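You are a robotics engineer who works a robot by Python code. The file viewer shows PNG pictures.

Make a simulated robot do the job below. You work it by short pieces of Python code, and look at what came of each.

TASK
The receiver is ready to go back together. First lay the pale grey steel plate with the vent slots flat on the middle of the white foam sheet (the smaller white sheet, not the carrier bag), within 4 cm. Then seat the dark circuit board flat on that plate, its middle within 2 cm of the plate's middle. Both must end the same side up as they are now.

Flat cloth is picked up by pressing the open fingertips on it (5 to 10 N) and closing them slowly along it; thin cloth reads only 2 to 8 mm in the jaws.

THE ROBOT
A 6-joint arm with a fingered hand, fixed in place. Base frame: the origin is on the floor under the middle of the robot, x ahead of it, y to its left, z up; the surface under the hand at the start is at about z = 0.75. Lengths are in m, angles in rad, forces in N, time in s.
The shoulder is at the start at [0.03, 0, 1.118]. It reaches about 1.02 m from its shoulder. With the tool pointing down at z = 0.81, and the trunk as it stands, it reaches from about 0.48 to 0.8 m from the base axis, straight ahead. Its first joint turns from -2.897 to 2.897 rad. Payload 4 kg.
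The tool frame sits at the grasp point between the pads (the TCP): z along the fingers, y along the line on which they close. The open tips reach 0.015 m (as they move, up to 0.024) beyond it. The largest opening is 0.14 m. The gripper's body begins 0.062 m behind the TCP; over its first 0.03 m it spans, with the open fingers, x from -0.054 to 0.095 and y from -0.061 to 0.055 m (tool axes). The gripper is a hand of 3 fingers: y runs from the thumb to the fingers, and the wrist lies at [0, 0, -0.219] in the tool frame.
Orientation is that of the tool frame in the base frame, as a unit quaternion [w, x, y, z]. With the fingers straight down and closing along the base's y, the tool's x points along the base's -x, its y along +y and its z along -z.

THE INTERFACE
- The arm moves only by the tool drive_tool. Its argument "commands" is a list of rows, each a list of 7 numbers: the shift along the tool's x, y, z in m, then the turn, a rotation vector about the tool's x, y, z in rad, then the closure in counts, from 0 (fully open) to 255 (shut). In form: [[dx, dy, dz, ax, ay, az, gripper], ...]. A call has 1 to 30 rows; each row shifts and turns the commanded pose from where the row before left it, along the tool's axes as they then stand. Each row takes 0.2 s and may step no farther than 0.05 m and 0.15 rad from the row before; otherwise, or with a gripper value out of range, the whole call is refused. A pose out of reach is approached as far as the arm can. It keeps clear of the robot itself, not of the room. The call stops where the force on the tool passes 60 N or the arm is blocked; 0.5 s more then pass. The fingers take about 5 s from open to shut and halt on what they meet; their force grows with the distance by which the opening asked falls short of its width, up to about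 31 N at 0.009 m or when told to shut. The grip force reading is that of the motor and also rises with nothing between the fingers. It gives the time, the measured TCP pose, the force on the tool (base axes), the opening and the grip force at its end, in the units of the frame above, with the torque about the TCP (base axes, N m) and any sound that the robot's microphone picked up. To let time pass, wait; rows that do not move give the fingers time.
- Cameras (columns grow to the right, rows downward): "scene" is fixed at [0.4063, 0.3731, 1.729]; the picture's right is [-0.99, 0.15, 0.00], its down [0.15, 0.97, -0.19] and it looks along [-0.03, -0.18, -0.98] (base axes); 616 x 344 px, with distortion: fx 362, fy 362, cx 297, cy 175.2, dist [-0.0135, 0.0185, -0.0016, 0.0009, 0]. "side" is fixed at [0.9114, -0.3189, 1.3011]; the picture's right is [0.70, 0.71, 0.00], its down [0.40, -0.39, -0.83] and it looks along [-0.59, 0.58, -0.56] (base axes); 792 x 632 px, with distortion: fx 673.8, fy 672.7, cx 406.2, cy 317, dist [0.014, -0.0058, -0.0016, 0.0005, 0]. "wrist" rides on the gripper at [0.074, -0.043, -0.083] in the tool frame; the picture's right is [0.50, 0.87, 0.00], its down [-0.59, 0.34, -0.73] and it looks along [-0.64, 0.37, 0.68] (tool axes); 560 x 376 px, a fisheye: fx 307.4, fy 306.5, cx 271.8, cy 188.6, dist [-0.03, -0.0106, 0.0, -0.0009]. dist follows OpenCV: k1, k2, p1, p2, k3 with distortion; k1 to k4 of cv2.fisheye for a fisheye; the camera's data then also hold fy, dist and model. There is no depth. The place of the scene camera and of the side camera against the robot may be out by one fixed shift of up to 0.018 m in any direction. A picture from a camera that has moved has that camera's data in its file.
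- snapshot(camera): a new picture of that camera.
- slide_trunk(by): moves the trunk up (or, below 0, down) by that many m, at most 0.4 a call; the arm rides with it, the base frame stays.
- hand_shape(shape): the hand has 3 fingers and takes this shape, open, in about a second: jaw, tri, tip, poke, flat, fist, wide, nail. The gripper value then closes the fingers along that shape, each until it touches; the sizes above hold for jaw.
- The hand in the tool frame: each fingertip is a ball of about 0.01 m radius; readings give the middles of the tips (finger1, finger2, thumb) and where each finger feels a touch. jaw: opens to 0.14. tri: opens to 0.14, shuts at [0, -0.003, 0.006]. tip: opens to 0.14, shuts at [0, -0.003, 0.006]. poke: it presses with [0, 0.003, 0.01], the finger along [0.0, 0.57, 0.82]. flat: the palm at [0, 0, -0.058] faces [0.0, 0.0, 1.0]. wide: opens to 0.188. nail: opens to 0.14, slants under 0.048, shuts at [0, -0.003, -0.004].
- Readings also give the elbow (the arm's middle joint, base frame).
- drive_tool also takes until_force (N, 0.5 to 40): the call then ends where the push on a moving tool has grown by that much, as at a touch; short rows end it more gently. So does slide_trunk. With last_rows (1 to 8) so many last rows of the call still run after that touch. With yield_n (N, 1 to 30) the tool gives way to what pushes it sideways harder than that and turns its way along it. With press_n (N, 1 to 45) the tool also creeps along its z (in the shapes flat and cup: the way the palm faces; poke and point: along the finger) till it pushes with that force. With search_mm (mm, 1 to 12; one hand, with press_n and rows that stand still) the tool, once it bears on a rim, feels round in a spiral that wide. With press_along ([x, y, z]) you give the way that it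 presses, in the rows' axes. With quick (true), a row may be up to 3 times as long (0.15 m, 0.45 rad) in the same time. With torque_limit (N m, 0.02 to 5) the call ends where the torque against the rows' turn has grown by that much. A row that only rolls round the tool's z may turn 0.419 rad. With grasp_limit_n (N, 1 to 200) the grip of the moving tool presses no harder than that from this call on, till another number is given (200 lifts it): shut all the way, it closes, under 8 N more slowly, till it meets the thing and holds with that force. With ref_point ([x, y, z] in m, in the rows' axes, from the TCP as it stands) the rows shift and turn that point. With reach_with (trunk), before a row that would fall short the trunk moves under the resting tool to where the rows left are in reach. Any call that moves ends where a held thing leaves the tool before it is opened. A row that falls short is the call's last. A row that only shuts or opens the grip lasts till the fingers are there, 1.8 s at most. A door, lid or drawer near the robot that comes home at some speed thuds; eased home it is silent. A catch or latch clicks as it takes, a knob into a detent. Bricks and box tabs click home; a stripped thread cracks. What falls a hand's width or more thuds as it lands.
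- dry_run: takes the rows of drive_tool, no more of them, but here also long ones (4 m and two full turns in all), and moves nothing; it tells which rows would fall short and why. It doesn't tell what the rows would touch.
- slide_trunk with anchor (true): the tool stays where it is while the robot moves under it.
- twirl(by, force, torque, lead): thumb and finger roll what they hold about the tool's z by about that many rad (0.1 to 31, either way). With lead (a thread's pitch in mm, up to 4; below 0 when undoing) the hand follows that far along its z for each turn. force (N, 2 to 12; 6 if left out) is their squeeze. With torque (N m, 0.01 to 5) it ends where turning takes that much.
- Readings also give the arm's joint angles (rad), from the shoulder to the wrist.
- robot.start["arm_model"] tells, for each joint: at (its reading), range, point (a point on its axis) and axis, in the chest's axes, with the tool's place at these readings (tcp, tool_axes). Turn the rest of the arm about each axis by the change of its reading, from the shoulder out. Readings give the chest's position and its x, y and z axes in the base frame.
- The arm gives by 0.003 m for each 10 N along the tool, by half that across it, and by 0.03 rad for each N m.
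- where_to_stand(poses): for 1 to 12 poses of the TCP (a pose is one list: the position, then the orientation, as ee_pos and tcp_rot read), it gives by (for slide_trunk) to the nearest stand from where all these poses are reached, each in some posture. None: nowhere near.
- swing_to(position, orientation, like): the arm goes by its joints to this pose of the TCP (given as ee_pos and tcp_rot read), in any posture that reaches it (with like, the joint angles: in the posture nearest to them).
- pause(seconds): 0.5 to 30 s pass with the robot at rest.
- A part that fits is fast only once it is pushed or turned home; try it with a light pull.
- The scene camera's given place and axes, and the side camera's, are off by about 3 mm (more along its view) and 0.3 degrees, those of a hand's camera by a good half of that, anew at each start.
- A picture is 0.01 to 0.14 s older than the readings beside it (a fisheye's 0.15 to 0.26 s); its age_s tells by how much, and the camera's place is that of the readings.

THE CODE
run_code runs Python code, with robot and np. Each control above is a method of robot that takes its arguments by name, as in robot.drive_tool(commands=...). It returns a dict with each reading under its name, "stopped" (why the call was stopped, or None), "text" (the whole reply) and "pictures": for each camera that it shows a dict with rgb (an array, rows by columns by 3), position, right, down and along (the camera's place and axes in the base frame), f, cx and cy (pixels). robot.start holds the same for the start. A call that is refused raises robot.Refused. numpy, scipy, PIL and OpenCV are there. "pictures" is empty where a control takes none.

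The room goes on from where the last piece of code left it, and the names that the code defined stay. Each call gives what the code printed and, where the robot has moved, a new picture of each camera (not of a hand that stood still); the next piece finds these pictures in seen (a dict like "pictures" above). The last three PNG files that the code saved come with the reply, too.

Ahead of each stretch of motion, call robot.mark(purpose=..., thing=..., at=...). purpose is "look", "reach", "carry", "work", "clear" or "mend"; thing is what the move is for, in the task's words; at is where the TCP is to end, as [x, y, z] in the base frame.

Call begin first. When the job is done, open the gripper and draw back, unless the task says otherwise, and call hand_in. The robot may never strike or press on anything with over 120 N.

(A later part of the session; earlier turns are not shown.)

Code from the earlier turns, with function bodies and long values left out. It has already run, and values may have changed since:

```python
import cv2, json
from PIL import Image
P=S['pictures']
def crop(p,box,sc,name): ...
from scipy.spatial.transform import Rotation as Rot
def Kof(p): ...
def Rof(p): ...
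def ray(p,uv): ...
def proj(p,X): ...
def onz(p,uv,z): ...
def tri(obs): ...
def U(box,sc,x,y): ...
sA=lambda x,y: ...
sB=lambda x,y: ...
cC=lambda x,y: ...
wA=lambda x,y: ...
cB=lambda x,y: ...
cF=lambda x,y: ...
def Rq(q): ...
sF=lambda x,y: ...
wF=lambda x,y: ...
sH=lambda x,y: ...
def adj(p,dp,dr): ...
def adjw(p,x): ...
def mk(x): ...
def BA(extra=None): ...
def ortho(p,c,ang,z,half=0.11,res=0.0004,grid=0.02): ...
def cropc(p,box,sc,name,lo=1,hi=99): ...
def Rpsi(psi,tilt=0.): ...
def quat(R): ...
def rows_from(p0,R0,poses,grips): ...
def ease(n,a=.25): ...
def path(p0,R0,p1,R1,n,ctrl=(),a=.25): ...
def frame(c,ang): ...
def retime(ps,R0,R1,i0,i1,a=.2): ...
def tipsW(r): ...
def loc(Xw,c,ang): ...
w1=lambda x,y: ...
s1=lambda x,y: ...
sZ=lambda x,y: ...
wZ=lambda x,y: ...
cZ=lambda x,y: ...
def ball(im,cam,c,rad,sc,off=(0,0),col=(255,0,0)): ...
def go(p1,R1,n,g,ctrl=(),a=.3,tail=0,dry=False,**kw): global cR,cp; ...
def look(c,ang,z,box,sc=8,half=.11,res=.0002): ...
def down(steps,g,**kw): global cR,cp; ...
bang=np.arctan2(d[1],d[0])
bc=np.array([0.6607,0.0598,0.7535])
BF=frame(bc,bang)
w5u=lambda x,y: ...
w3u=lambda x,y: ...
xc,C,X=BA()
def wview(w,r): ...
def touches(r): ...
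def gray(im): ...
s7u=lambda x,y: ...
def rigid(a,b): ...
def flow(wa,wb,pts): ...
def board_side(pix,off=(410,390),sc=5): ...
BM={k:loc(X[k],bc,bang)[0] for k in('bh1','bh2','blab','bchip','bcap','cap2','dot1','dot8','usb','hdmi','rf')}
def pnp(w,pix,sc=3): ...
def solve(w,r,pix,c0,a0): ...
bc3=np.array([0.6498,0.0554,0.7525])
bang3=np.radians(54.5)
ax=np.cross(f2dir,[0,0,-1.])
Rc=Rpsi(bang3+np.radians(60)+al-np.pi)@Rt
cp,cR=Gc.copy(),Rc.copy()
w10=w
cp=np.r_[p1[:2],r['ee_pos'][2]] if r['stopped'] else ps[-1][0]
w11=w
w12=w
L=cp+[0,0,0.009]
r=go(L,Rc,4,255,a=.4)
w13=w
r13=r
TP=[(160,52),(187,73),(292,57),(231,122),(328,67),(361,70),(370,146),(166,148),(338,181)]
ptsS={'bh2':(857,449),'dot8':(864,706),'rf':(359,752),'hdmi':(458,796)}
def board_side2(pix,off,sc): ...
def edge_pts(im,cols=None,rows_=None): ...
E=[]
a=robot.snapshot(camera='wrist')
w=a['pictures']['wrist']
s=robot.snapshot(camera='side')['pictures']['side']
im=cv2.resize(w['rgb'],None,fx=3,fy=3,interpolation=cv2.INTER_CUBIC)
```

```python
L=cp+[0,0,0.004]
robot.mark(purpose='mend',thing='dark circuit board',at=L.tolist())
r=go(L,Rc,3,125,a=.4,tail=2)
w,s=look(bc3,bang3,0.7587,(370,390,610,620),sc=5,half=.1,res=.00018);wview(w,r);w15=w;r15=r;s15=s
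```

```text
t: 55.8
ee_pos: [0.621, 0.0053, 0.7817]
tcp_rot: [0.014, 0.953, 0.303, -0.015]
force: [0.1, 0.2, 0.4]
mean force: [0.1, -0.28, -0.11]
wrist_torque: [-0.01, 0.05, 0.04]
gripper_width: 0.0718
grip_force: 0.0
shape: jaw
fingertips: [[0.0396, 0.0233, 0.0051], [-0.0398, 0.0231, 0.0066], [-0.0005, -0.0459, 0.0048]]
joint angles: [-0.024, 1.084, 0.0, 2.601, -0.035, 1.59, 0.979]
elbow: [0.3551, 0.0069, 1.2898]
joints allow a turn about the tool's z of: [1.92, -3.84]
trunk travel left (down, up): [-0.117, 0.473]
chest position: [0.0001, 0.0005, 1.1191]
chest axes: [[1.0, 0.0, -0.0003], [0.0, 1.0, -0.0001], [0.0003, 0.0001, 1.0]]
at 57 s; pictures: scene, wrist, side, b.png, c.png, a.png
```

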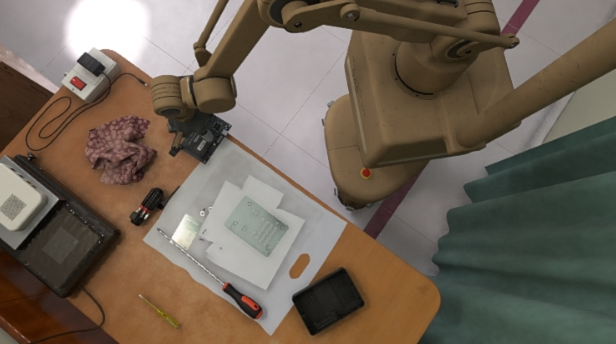

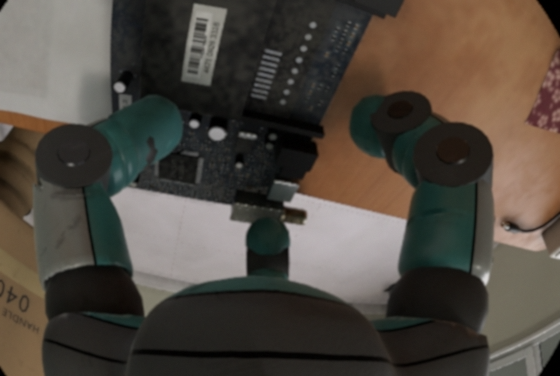

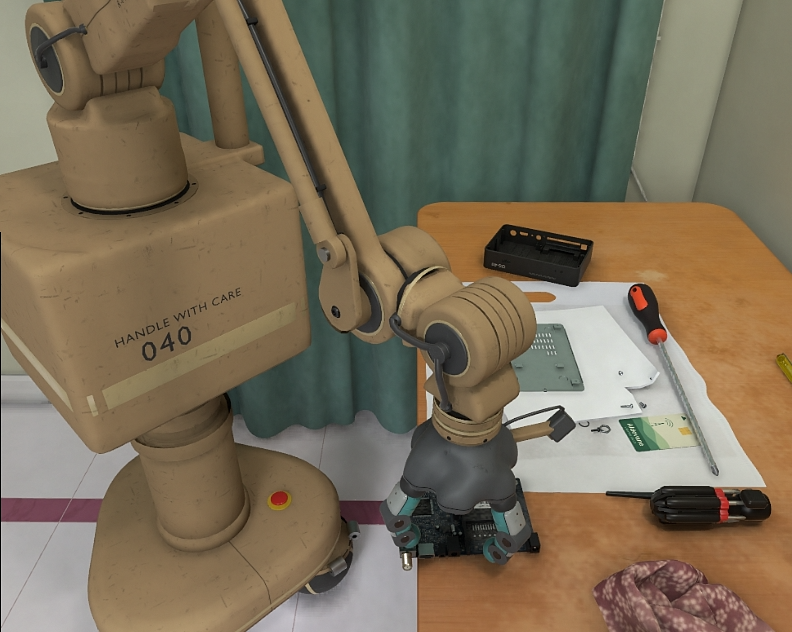

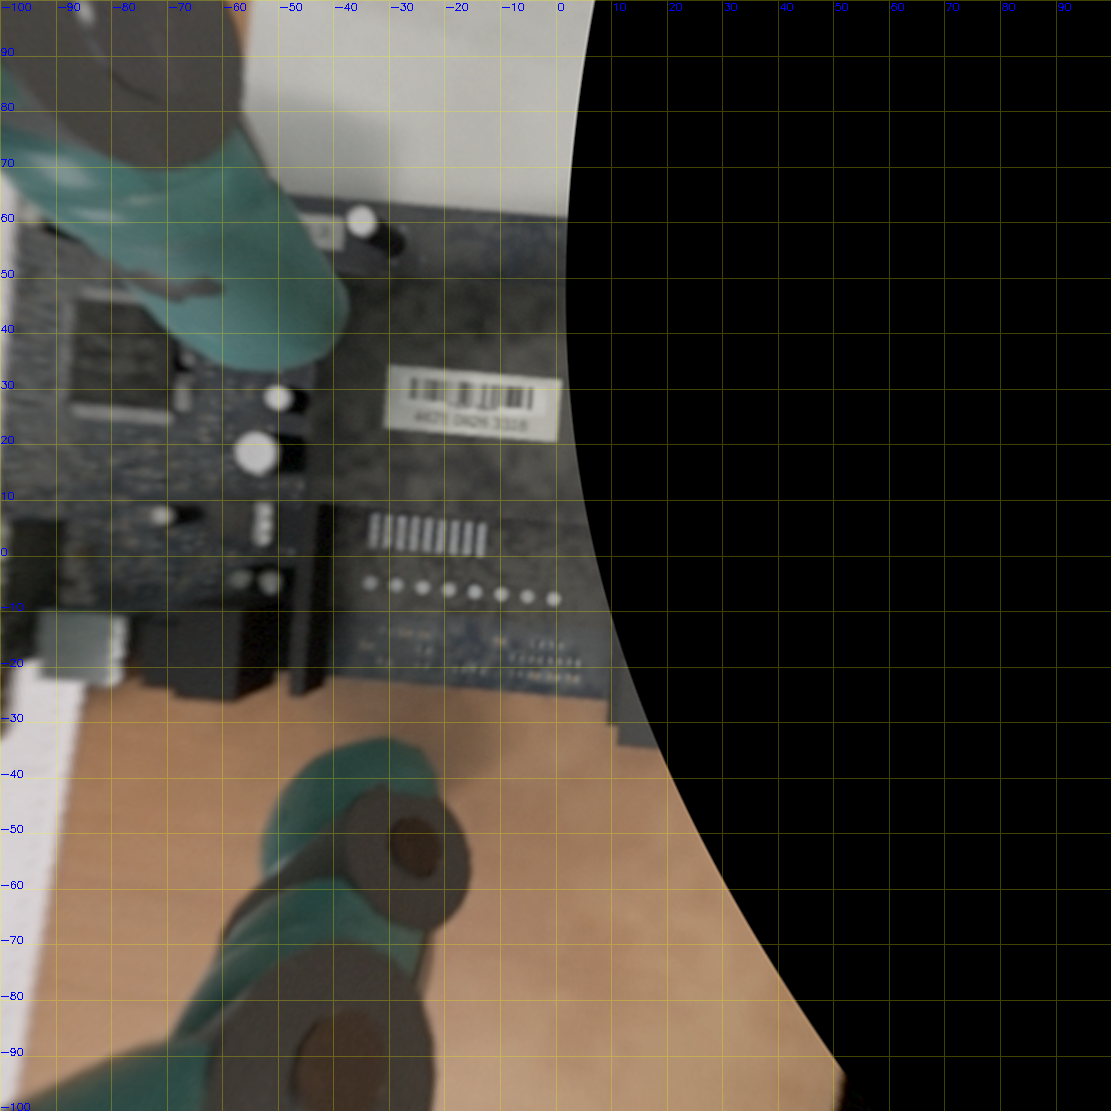

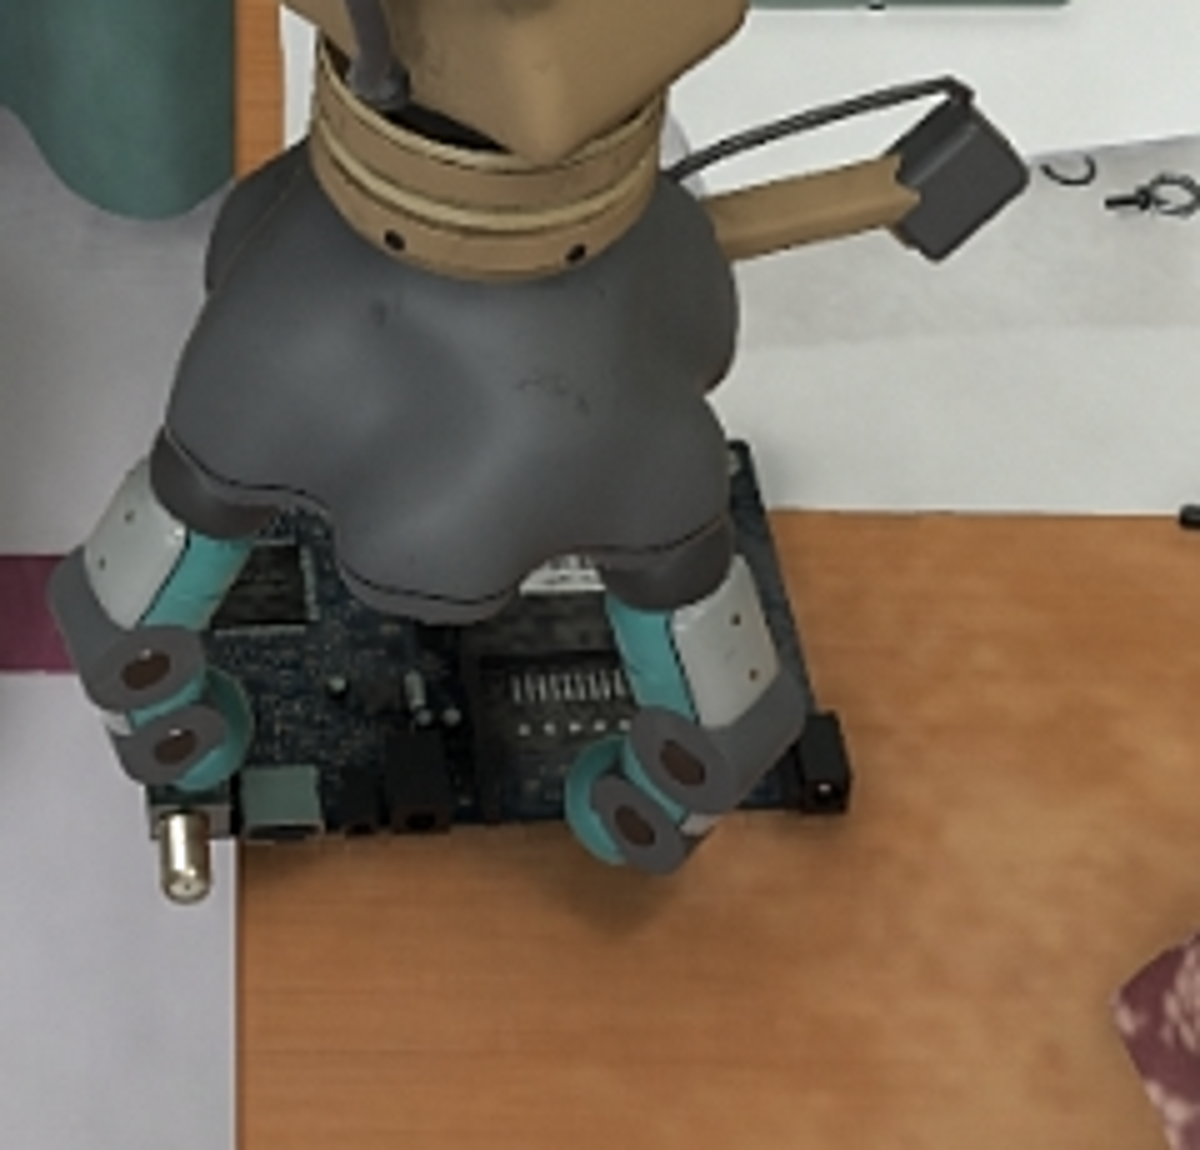

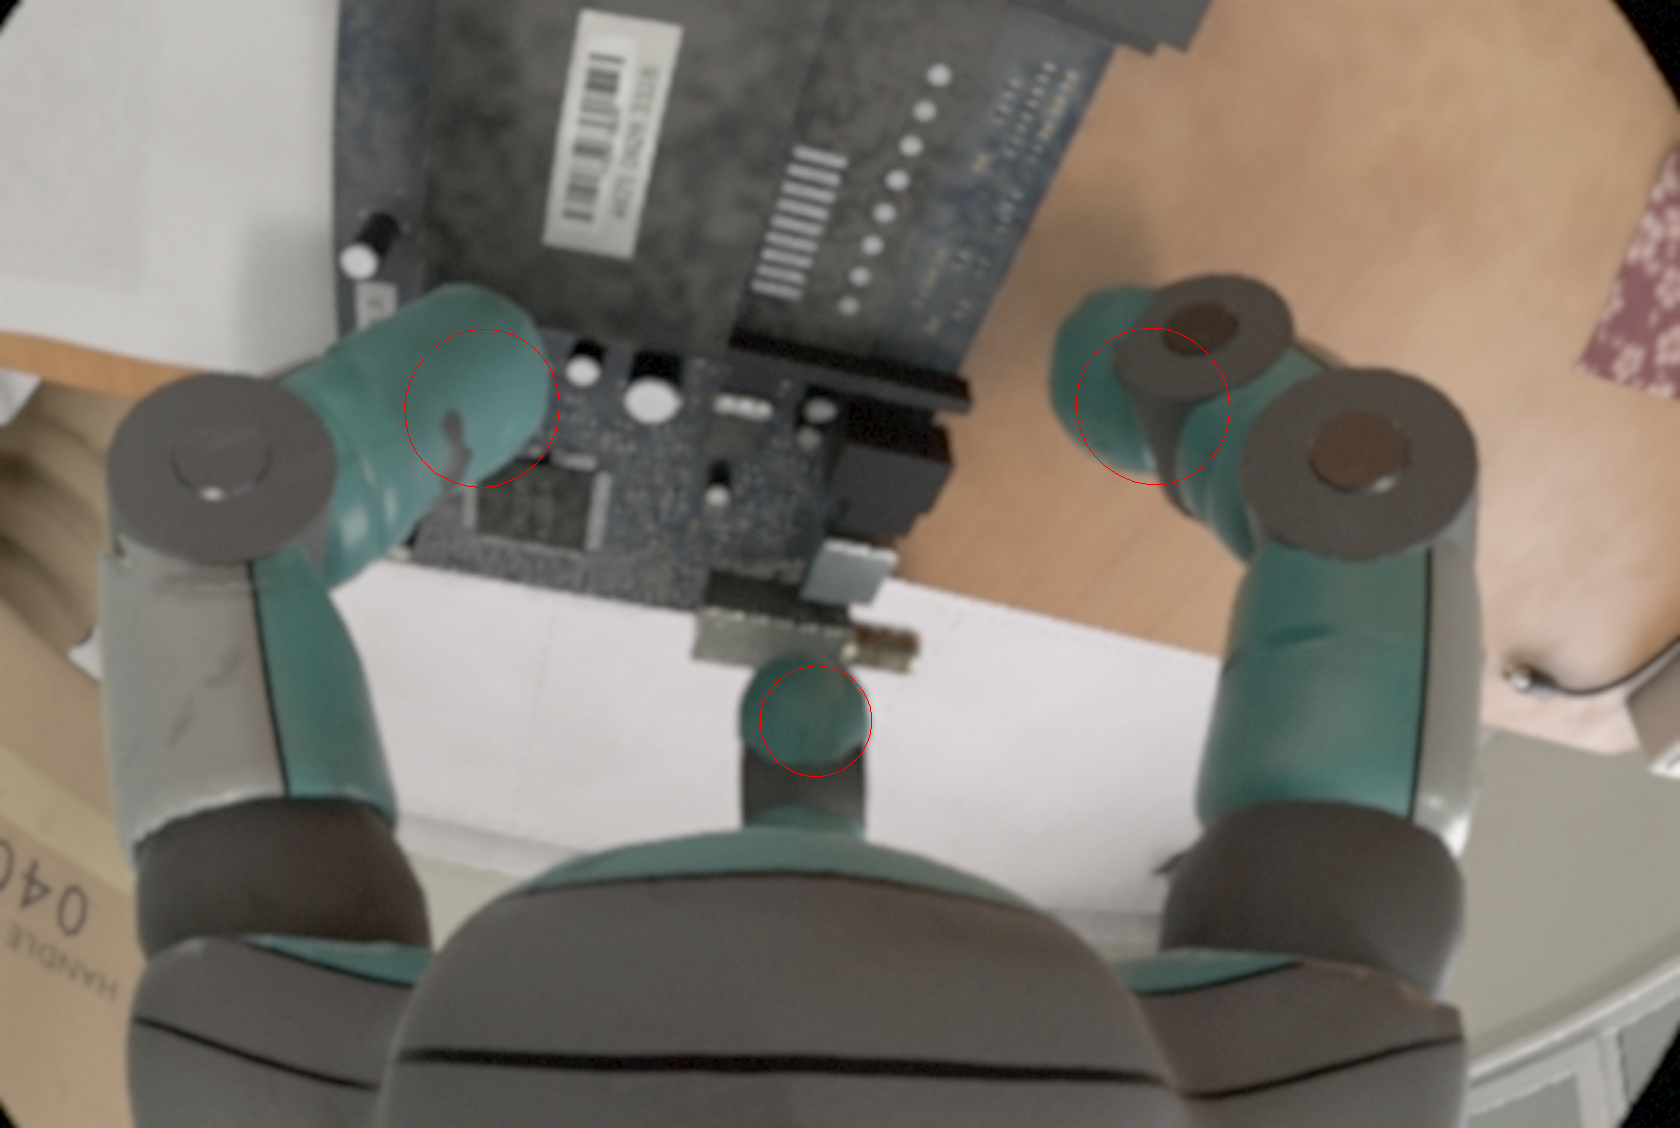

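```python
v=solve(w15,r15,dict(blab=(612,136),bcap=(652,401),cap2=(358,262),dot1=(849,306),dot8=(938,75),hdmi=(850,573),rf=(770,640)),np.array([.61,.035,.7525]),bang3)
t,th=board_side2({'dot1':(526,729),'hdmi':(281,793),'bh2':(727,462),'bchip':(259,585)},(370,390),5)
eang=bang+np.radians(0.4);E0=BF(-0.0997,0,.75)   # table-edge frame: u>0 is on the table
def edge_u(c,ang,v=0.):
    F_=frame(c,ang);a=loc(F_(0,v,0),E0,eang)[0,0];return -a/np.cos(ang-eang)
bc4=np.r_[(v[:2]+t)/2,.7525];bang4=(v[3]+th)/2;BF4=frame(bc4,bang4)
print(bc4,np.degrees(bang4-eang),[edge_u(bc4,bang4,x) for x in(-.055,0,.06)])
print((loc(tipsW(r15),bc4,bang4)*1000).round(1))
def Rgrip(bang_,al,tilt): return Rpsi(bang_+np.radians(60)+al-np.pi)@Rot.from_rotvec(ax*tilt).as_matrix()
def tcp_for(mid,R,rr,z=.0055): return mid-R@np.array([.433*rr,-.25*rr,z])
Rd=Rgrip(bang4,np.radians(21),0.125)
Gd=tcp_for(BF4(-0.0018,0.0045,0.7667),Rd,.046)
tp=np.array([[.0398,.023,.0055],[-.0398,.023,.0055],[0,-.046,.0055]])
n=8
ps=retime(path(cp,cR,Gd,Rd,n,[cp+[0,0,.012],Gd+[0,0,.028]],.25),cR,Rd,0,6,.3)
for p,R in ps: print(((loc(p+tp@R.T,bc4,bang4)-[0,0,.7525])*1000).round(0).tolist())
```

```text
board [0.6077 0.0296 0.7518] [49.1343  0.4654  0.921 ] rms 0.65
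 tips in board mm [[23.2, -57.7, 24.5], [-53.9, -38.5, 26.2], [0.8, 19.1, 24.0]] tcp [ -9.4 -25.5  30.4]
side [0.6089 0.0329] 49.056989417006946 0.47664057178925523
[0.6083 0.0313 0.7525] 3.9096970375366866 [np.float64(-0.0463680914156018), np.float64(-0.04260921571957455), np.float64(-0.03850862405118118)]
[[ 21.4 -58.7 775.5]
 [-55.7 -39.6 777. ]
 [ -1.   18.  776.1]]
[[22.0, -57.0, 24.0], [-56.0, -38.0, 27.0], [-1.0, 20.0, 24.0]]
[[21.0, -54.0, 28.0], [-56.0, -37.0, 32.0], [-3.0, 22.0, 28.0]]
[[19.0, -49.0, 32.0], [-59.0, -33.0, 38.0], [-6.0, 27.0, 32.0]]
[[16.0, -42.0, 32.0], [-62.0, -27.0, 40.0], [-11.0, 33.0, 32.0]]
[[14.0, -36.0, 28.0], [-64.0, -23.0, 36.0], [-14.0, 39.0, 28.0]]
[[13.0, -33.0, 21.0], [-65.0, -21.0, 30.0], [-16.0, 41.0, 21.0]]
[[12.0, -33.0, 16.0], [-66.0, -20.0, 25.0], [-16.0, 42.0, 16.0]]
[[12.0, -33.0, 14.0], [-66.0, -20.0, 23.0], [-16.0, 42.0, 14.0]]
at 57 s; pictures: none, as the robot has not moved
```

```python
Rd=Rgrip(bang4,np.radians(21),0.2)
Gd=tcp_for(BF4(-0.001,0.0045,0.7672),Rd,.046)
n=8
ps=retime(path(cp,cR,Gd,Rd,n,[cp+[0,0,.010],Gd+[0,0,.020]],.25),cR,Rd,0,6,.3)+[(Gd,Rd)]
for p,R in ps: print(((loc(p+tp@R.T,bc4,bang4)-[0,0,.7525])*1000).round(0).tolist())
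robot.mark(purpose='mend',thing='dark circuit board',at=Gd.tolist())
r=robot.drive_tool(commands=rows_from(cp,cR,ps,[125]*len(ps)),until_force=3);print(r['text'])
cp,cR=(np.array(r['ee_pos']),Rq(r['tcp_rot'])) if r['stopped'] else (Gd.copy(),Rd.copy())
print((loc(tipsW(r),bc4,bang4)*1000).round(1))
w,s=look(bc4,bang4,0.7587,(350,390,590,620),sc=5,half=.1,res=.00018);wview(w,r);w16=w;r16=r;s16=s
```

```text
[[22.0, -57.0, 23.0], [-56.0, -38.0, 27.0], [-1.0, 20.0, 23.0]]
[[21.0, -54.0, 27.0], [-56.0, -37.0, 32.0], [-3.0, 22.0, 26.0]]
[[19.0, -49.0, 29.0], [-58.0, -33.0, 37.0], [-6.0, 27.0, 29.0]]
[[17.0, -43.0, 29.0], [-60.0, -28.0, 40.0], [-10.0, 32.0, 29.0]]
[[15.0, -37.0, 26.0], [-62.0, -24.0, 39.0], [-13.0, 38.0, 26.0]]
[[14.0, -34.0, 21.0], [-64.0, -21.0, 34.0], [-15.0, 41.0, 21.0]]
[[13.0, -33.0, 16.0], [-64.0, -20.0, 30.0], [-15.0, 42.0, 16.0]]
[[13.0, -33.0, 15.0], [-64.0, -20.0, 28.0], [-15.0, 42.0, 15.0]]
[[13.0, -33.0, 15.0], [-64.0, -20.0, 28.0], [-15.0, 42.0, 15.0]]
t: 59.3
ee_pos: [0.5985, 0.0143, 0.7785]
tcp_rot: [0.078, 0.935, 0.341, -0.065]
force: [0.4, -0.4, -0.7]
wrist_torque: [-0.03, 0.0, -0.02]
gripper_width: 0.0718
grip_force: 0.0
shape: jaw
fingertips: [[0.0396, 0.0233, 0.0051], [-0.0398, 0.0231, 0.0066], [-0.0005, -0.0459, 0.0048]]
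joint angles: [-0.094, 1.089, 0.0, 2.637, -0.183, 1.655, 0.955]
elbow: [0.347, 0.0318, 1.2881]
joints allow a turn about the tool's z of: [1.92, -3.84]
trunk travel left (down, up): [-0.117, 0.473]
chest position: [0.0002, 0.0005, 1.1191]
chest axes: [[1.0, 0.0, -0.0004], [0.0, 1.0, -0.0001], [0.0004, 0.0001, 1.0]]
[[ 14.8 -33.5 769. ]
 [-62.5 -20.4 781.3]
 [-13.9  41.2 769.2]]
at 60 s; pictures: scene, wrist, side, b.png, c.png, a.png
```

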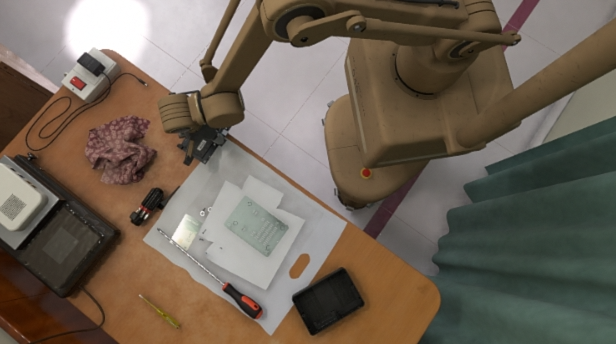

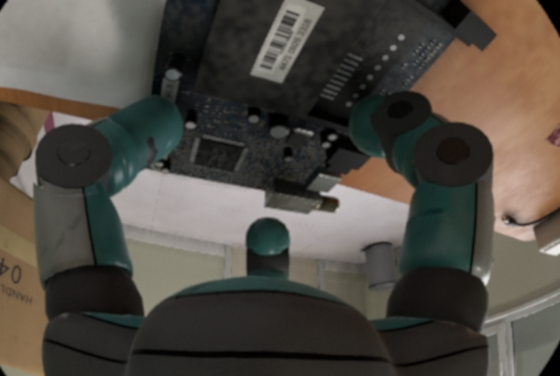

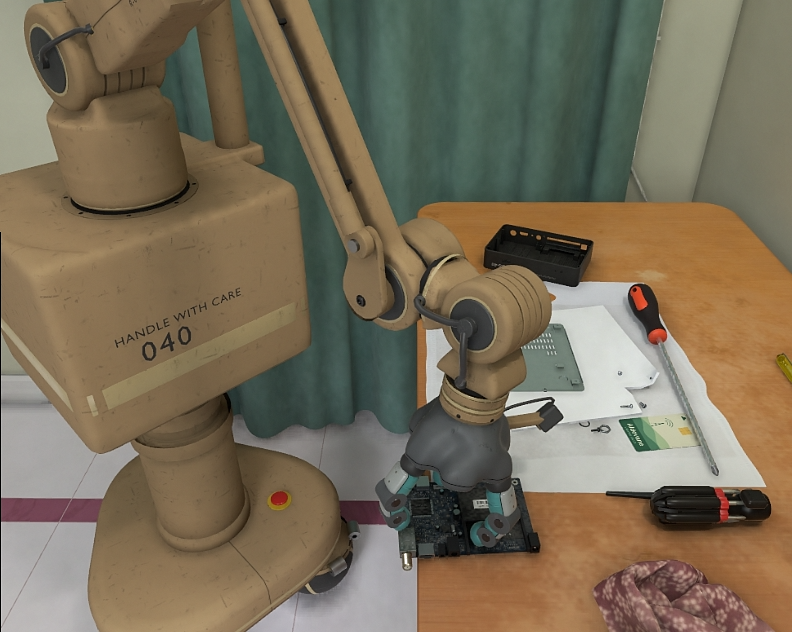

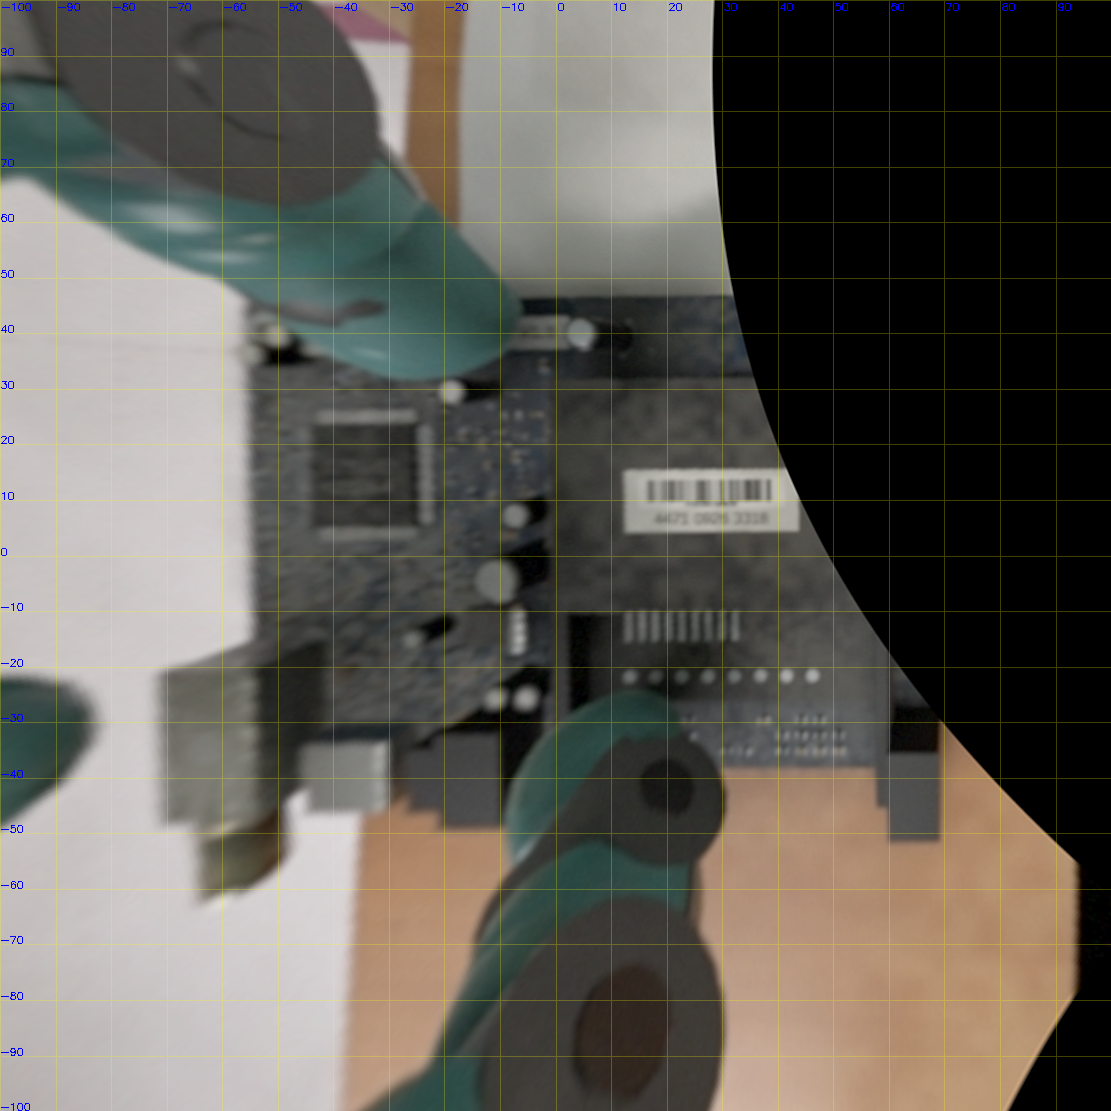

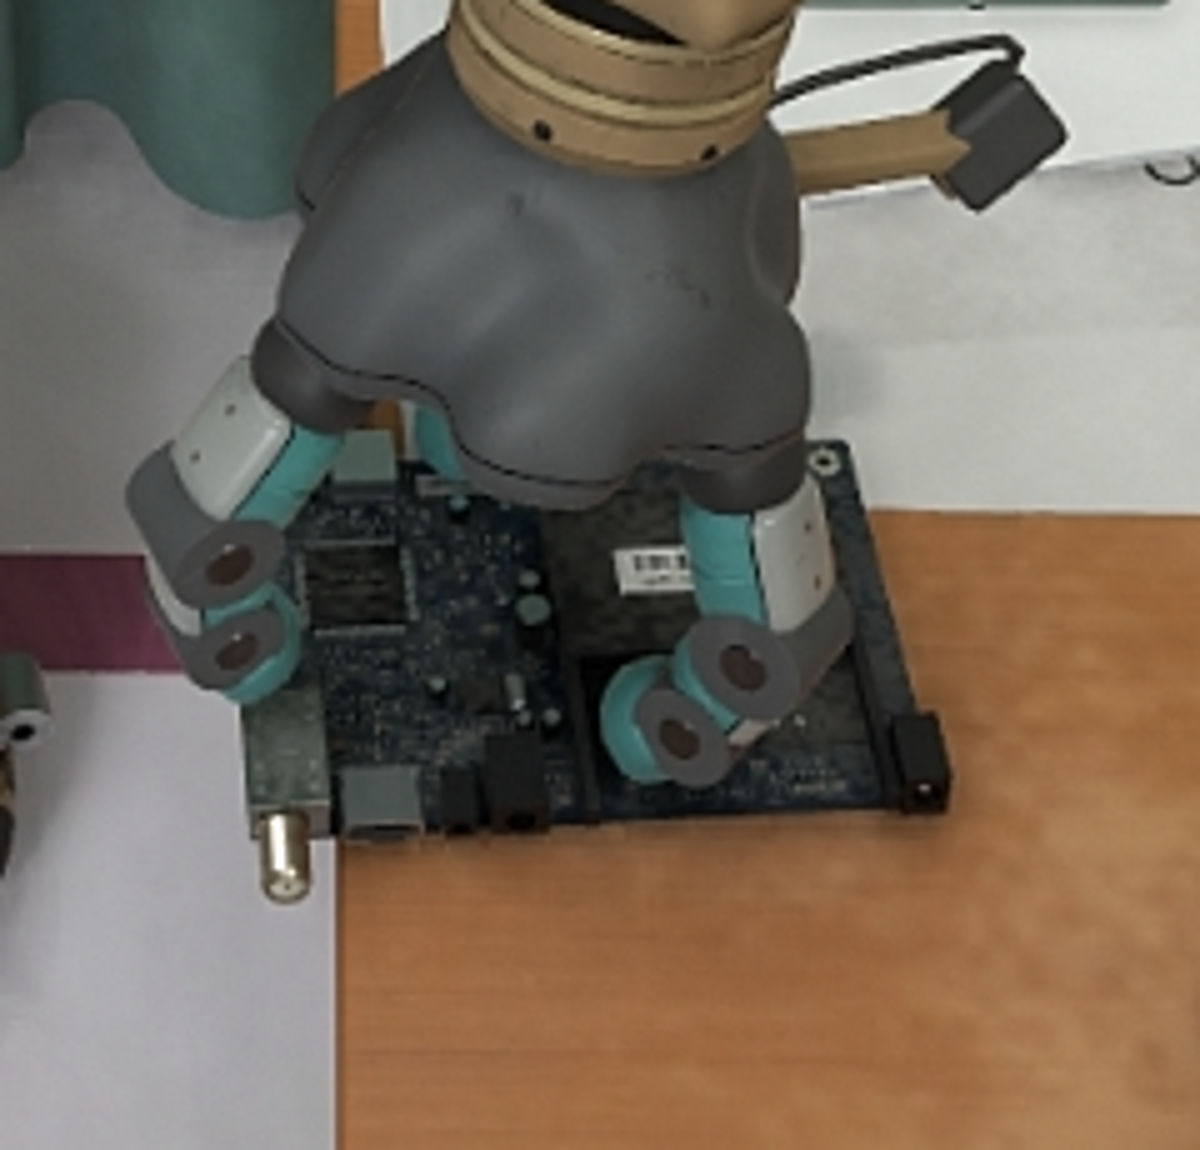

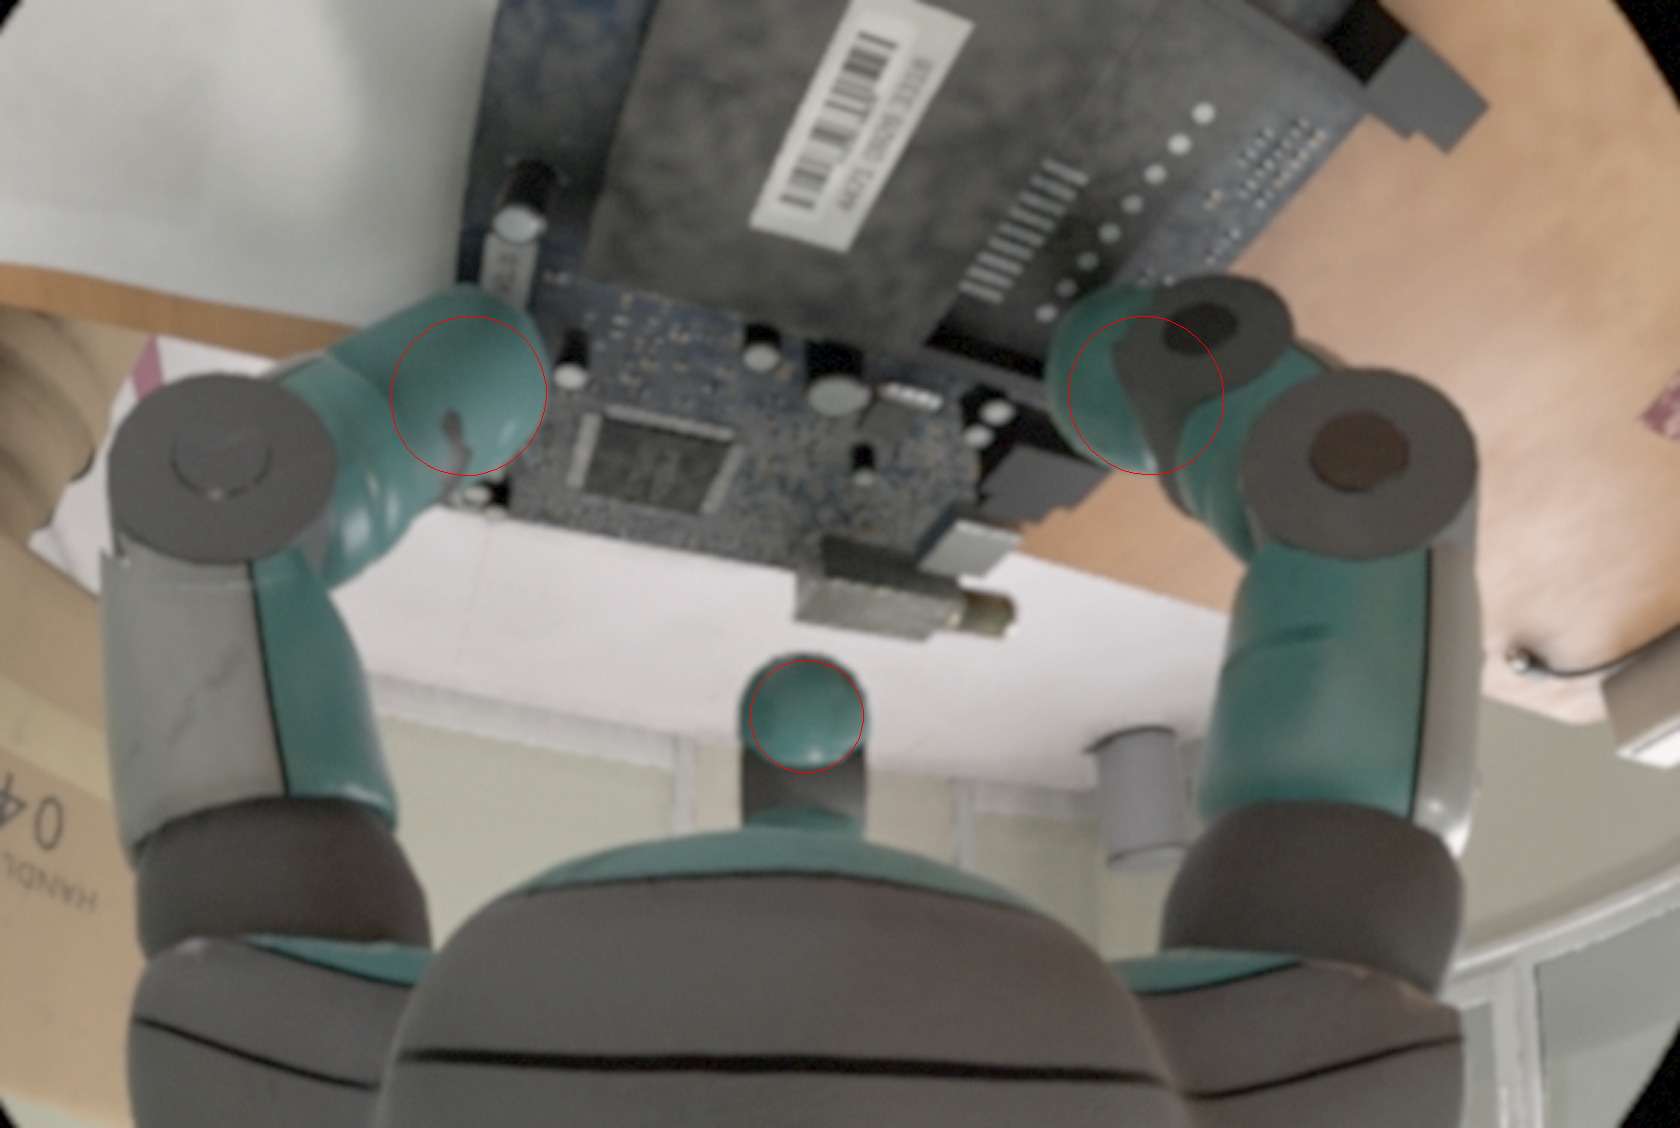

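```python
nout=-np.array([np.cos(eang),np.sin(eang),0])
p1=cp+nout*0.025-[0,0,.0018]
robot.mark(purpose='work',thing='dark circuit board',at=p1.tolist())
r=go(p1,Rd,9,125,ctrl=[cp-[0,0,.0018]+nout*.002,cp-[0,0,.0018]+nout*.005],a=.25,tail=1,until_force=3)
print((loc(tipsW(r),bc4,bang4)*1000).round(1));touches(r)
w,s=look(bc4,bang4,0.7587,(350,390,590,620),sc=5,half=.1,res=.00018);wview(w,r);w17=w;r17=r;s17=s
```

```text
t: 62.2
ee_pos: [0.5936, 0.0098, 0.7778]
tcp_rot: [0.078, 0.935, 0.341, -0.064]
force: [0.5, -0.2, 1.5]
wrist_torque: [0.06, -0.07, 0.0]
gripper_width: 0.0719
grip_force: 0.1
shape: jaw
fingertips: [[0.0393, 0.0227, 0.0059], [-0.0398, 0.0231, 0.0066], [-0.0005, -0.0459, 0.0048]]
touch: [[0.0415, 0.0165, 0.0171], -, -]
joint angles: [-0.087, 1.086, 0.0, 2.649, -0.183, 1.653, 0.949]
elbow: [0.352, 0.026, 1.2874]
joints allow a turn about the tool's z of: [1.92, -3.84]
trunk travel left (down, up): [-0.117, 0.473]
chest position: [0.0, 0.0005, 1.1191]
chest axes: [[1.0, -0.0001, -0.0002], [0.0001, 1.0, -0.0001], [0.0002, 0.0001, 1.0]]
stopped in row 4: the force on the tool changed by as much as was asked; the commanded pose now lies on the row's line, as far along as the tool got
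[[  7.9 -32.1 767.5]
 [-69.1 -19.7 780.6]
 [-20.5  41.9 768.5]]
[[0.0415, 0.0165, 0.0171], None, None]
at 62 s; pictures: scene, wrist, side, b.png, c.png, a.png
```

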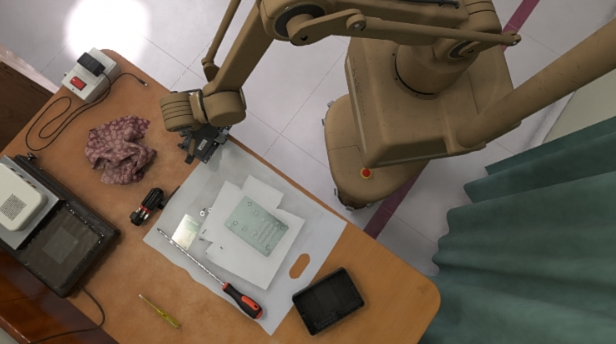

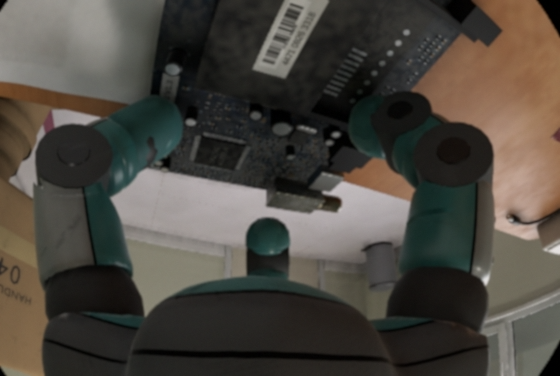

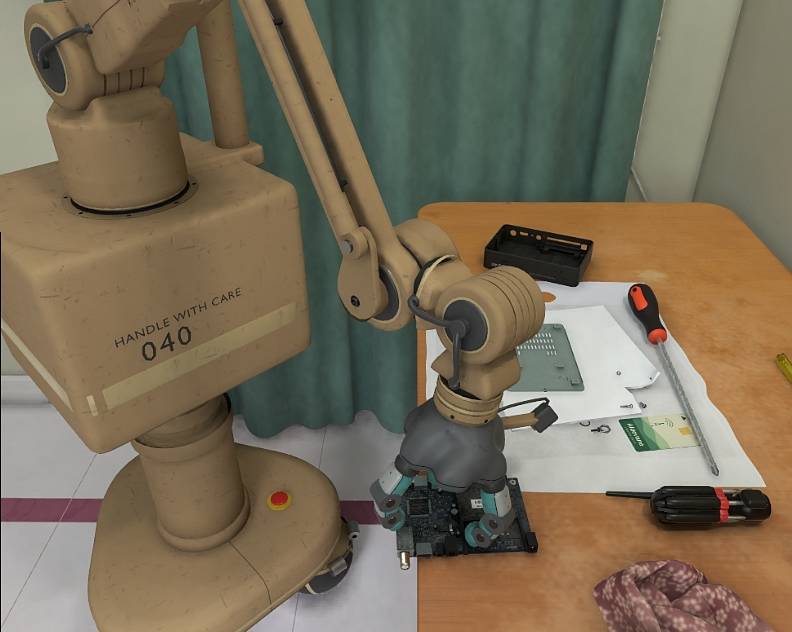

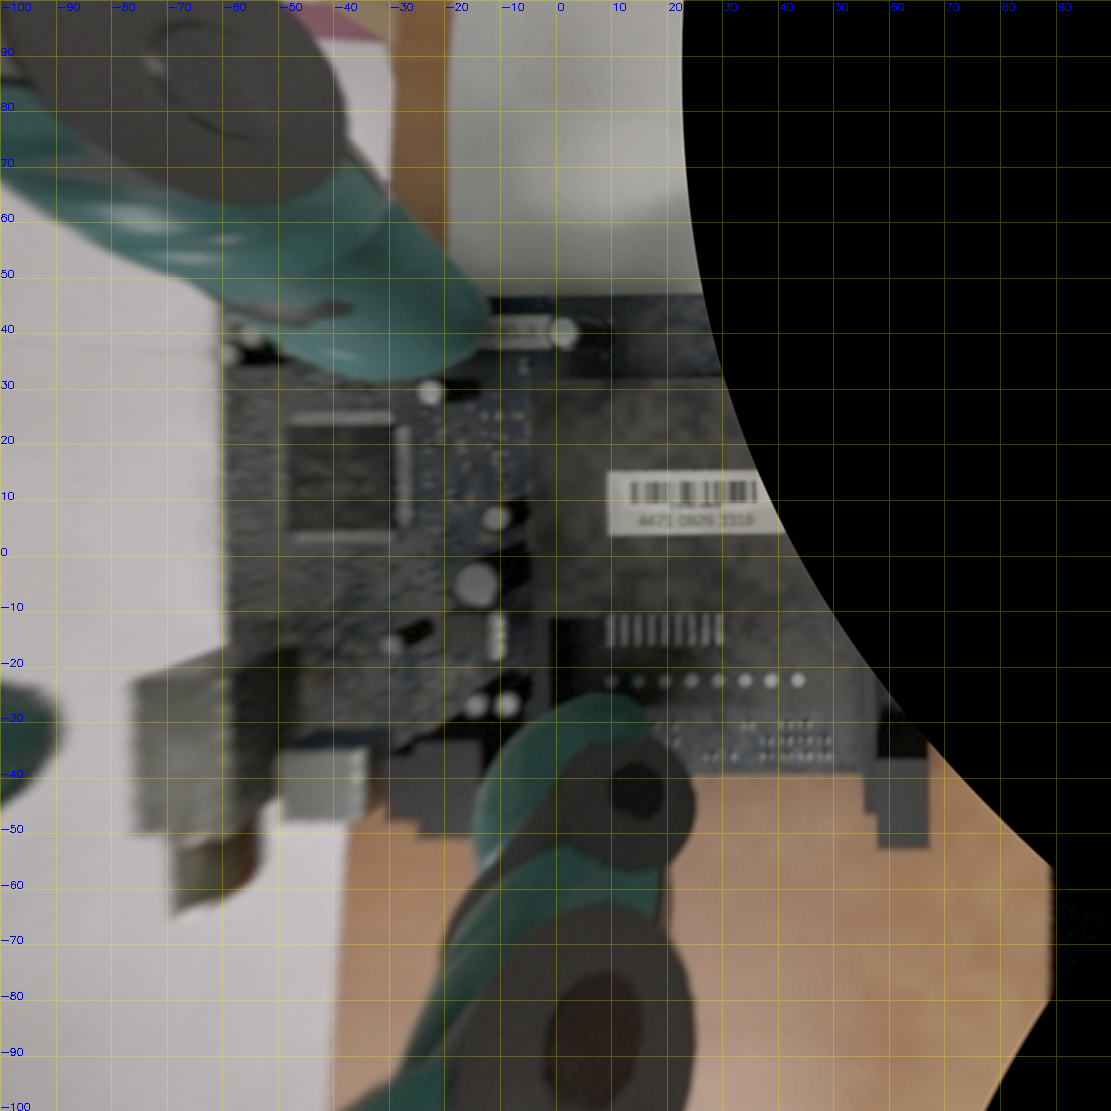

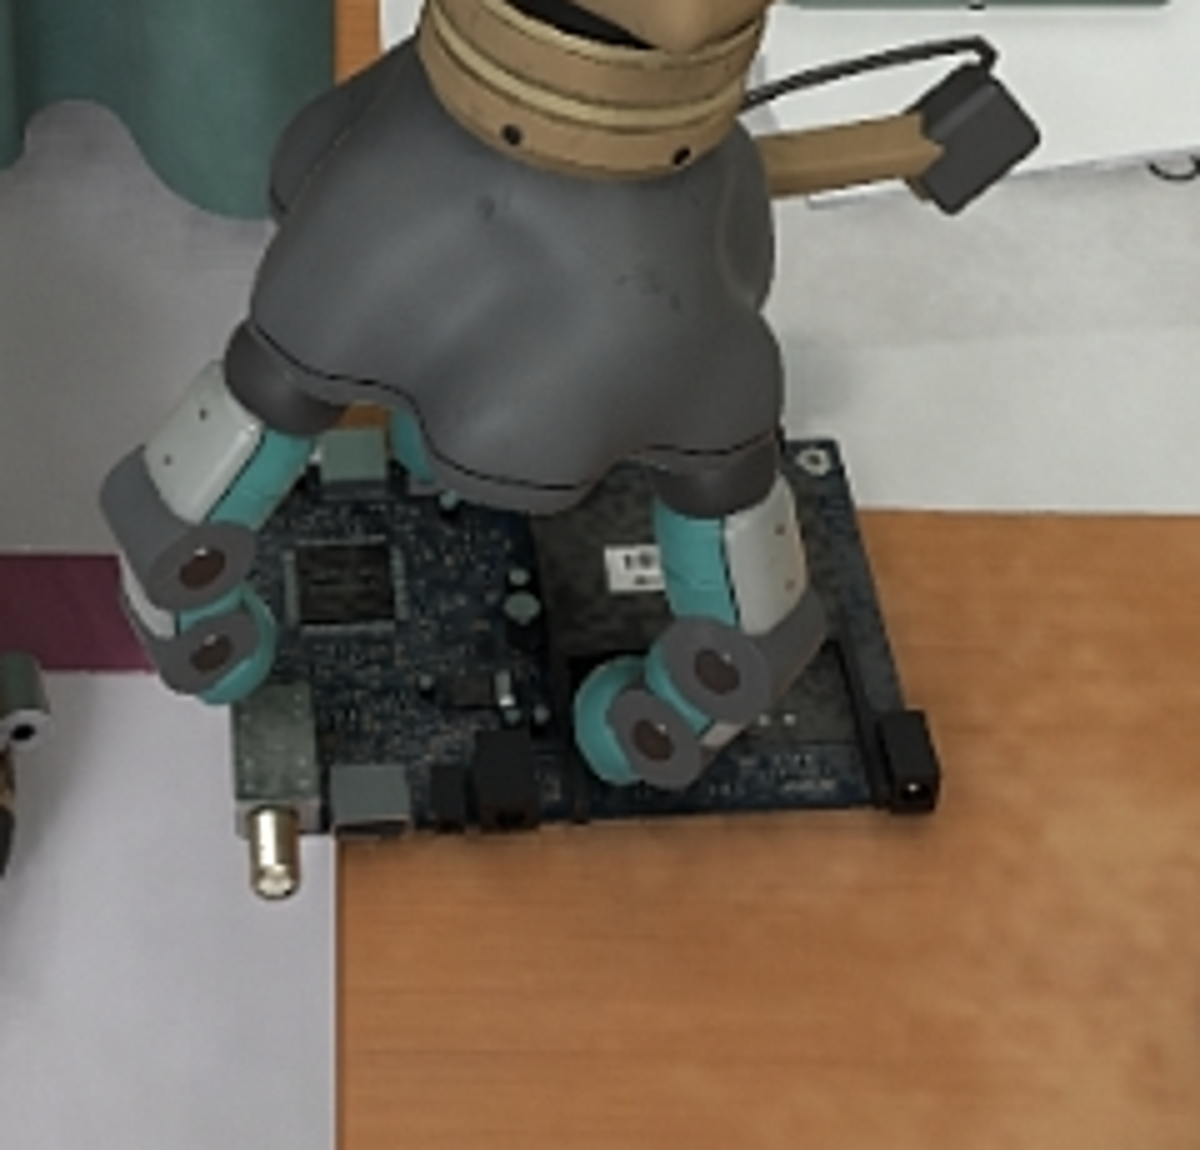

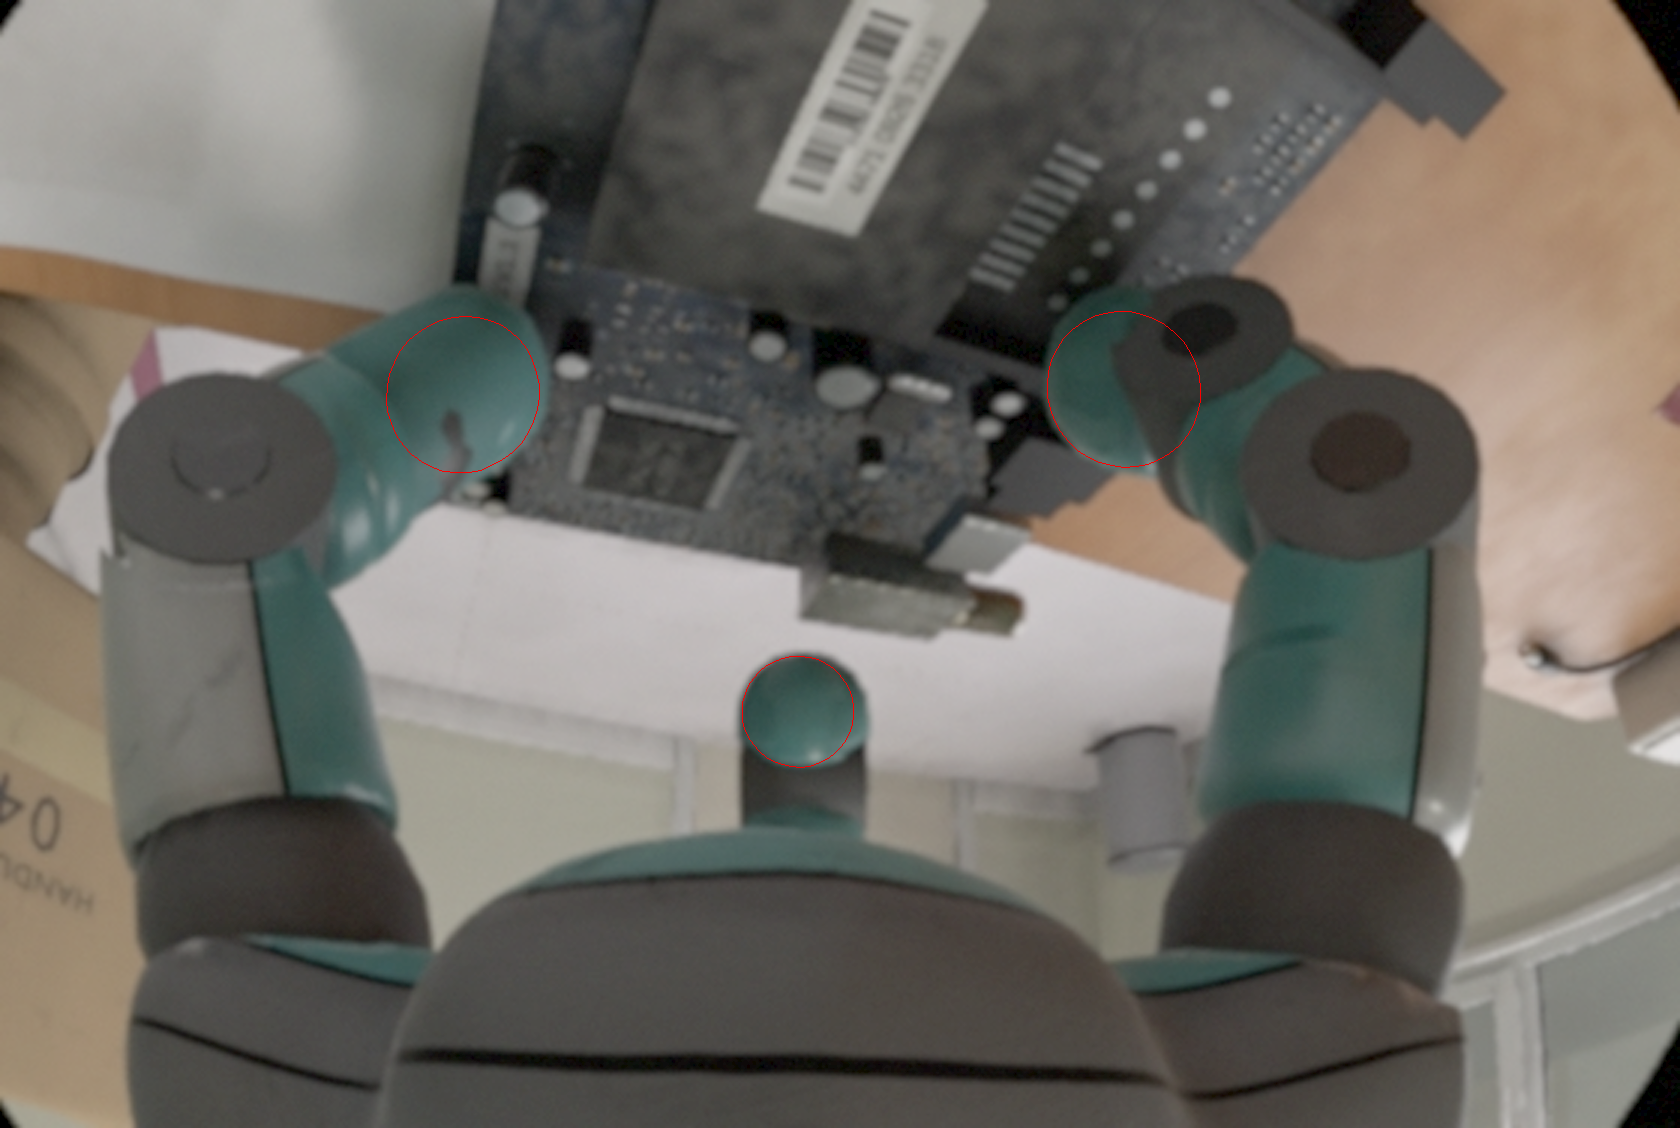

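```python
cR=Rd.copy()
p1=cp+nout*0.019+[0,0,.0005]
r=go(p1,Rd,7,125,ctrl=[cp+[0,0,.0005]+nout*.002],a=.25,tail=1,until_force=4)
print((loc(tipsW(r),bc4,bang4)*1000).round(1));touches(r)
w,s=look(bc4,bang4,0.7587,(350,390,590,620),sc=5,half=.1,res=.00018);wview(w,r);w18=w;r18=r;s18=s
```

```text
t: 63.3
ee_pos: [0.5941, 0.0097, 0.7769]
tcp_rot: [0.077, 0.934, 0.342, -0.063]
force: [-1.0, -0.5, 2.1]
wrist_torque: [0.01, -0.09, -0.01]
gripper_width: 0.0718
grip_force: 0.0
shape: jaw
fingertips: [[0.0403, 0.0232, 0.0068], [-0.0398, 0.0231, 0.0066], [-0.0005, -0.0459, 0.0048]]
touch: [[0.0414, 0.017, 0.0181], -, -]
joint angles: [-0.087, 1.084, 0.0, 2.651, -0.183, 1.651, 0.949]
elbow: [0.3533, 0.0269, 1.29]
joints allow a turn about the tool's z of: [1.92, -3.84]
trunk travel left (down, up): [-0.117, 0.473]
chest position: [-0.0001, 0.0005, 1.1191]
chest axes: [[1.0, 0.0, -0.0001], [0.0, 1.0, -0.0001], [0.0001, 0.0001, 1.0]]
stopped in row 3: the force on the tool changed by as much as was asked; the commanded pose now lies on the row's line, as far along as the tool got
[[  9.  -33.2 765.7]
 [-68.8 -20.2 779.5]
 [-20.3  41.5 767.7]]
[[0.0414, 0.017, 0.0181], None, None]
at 63 s; pictures: scene, wrist, side, b.png, c.png, a.png
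```

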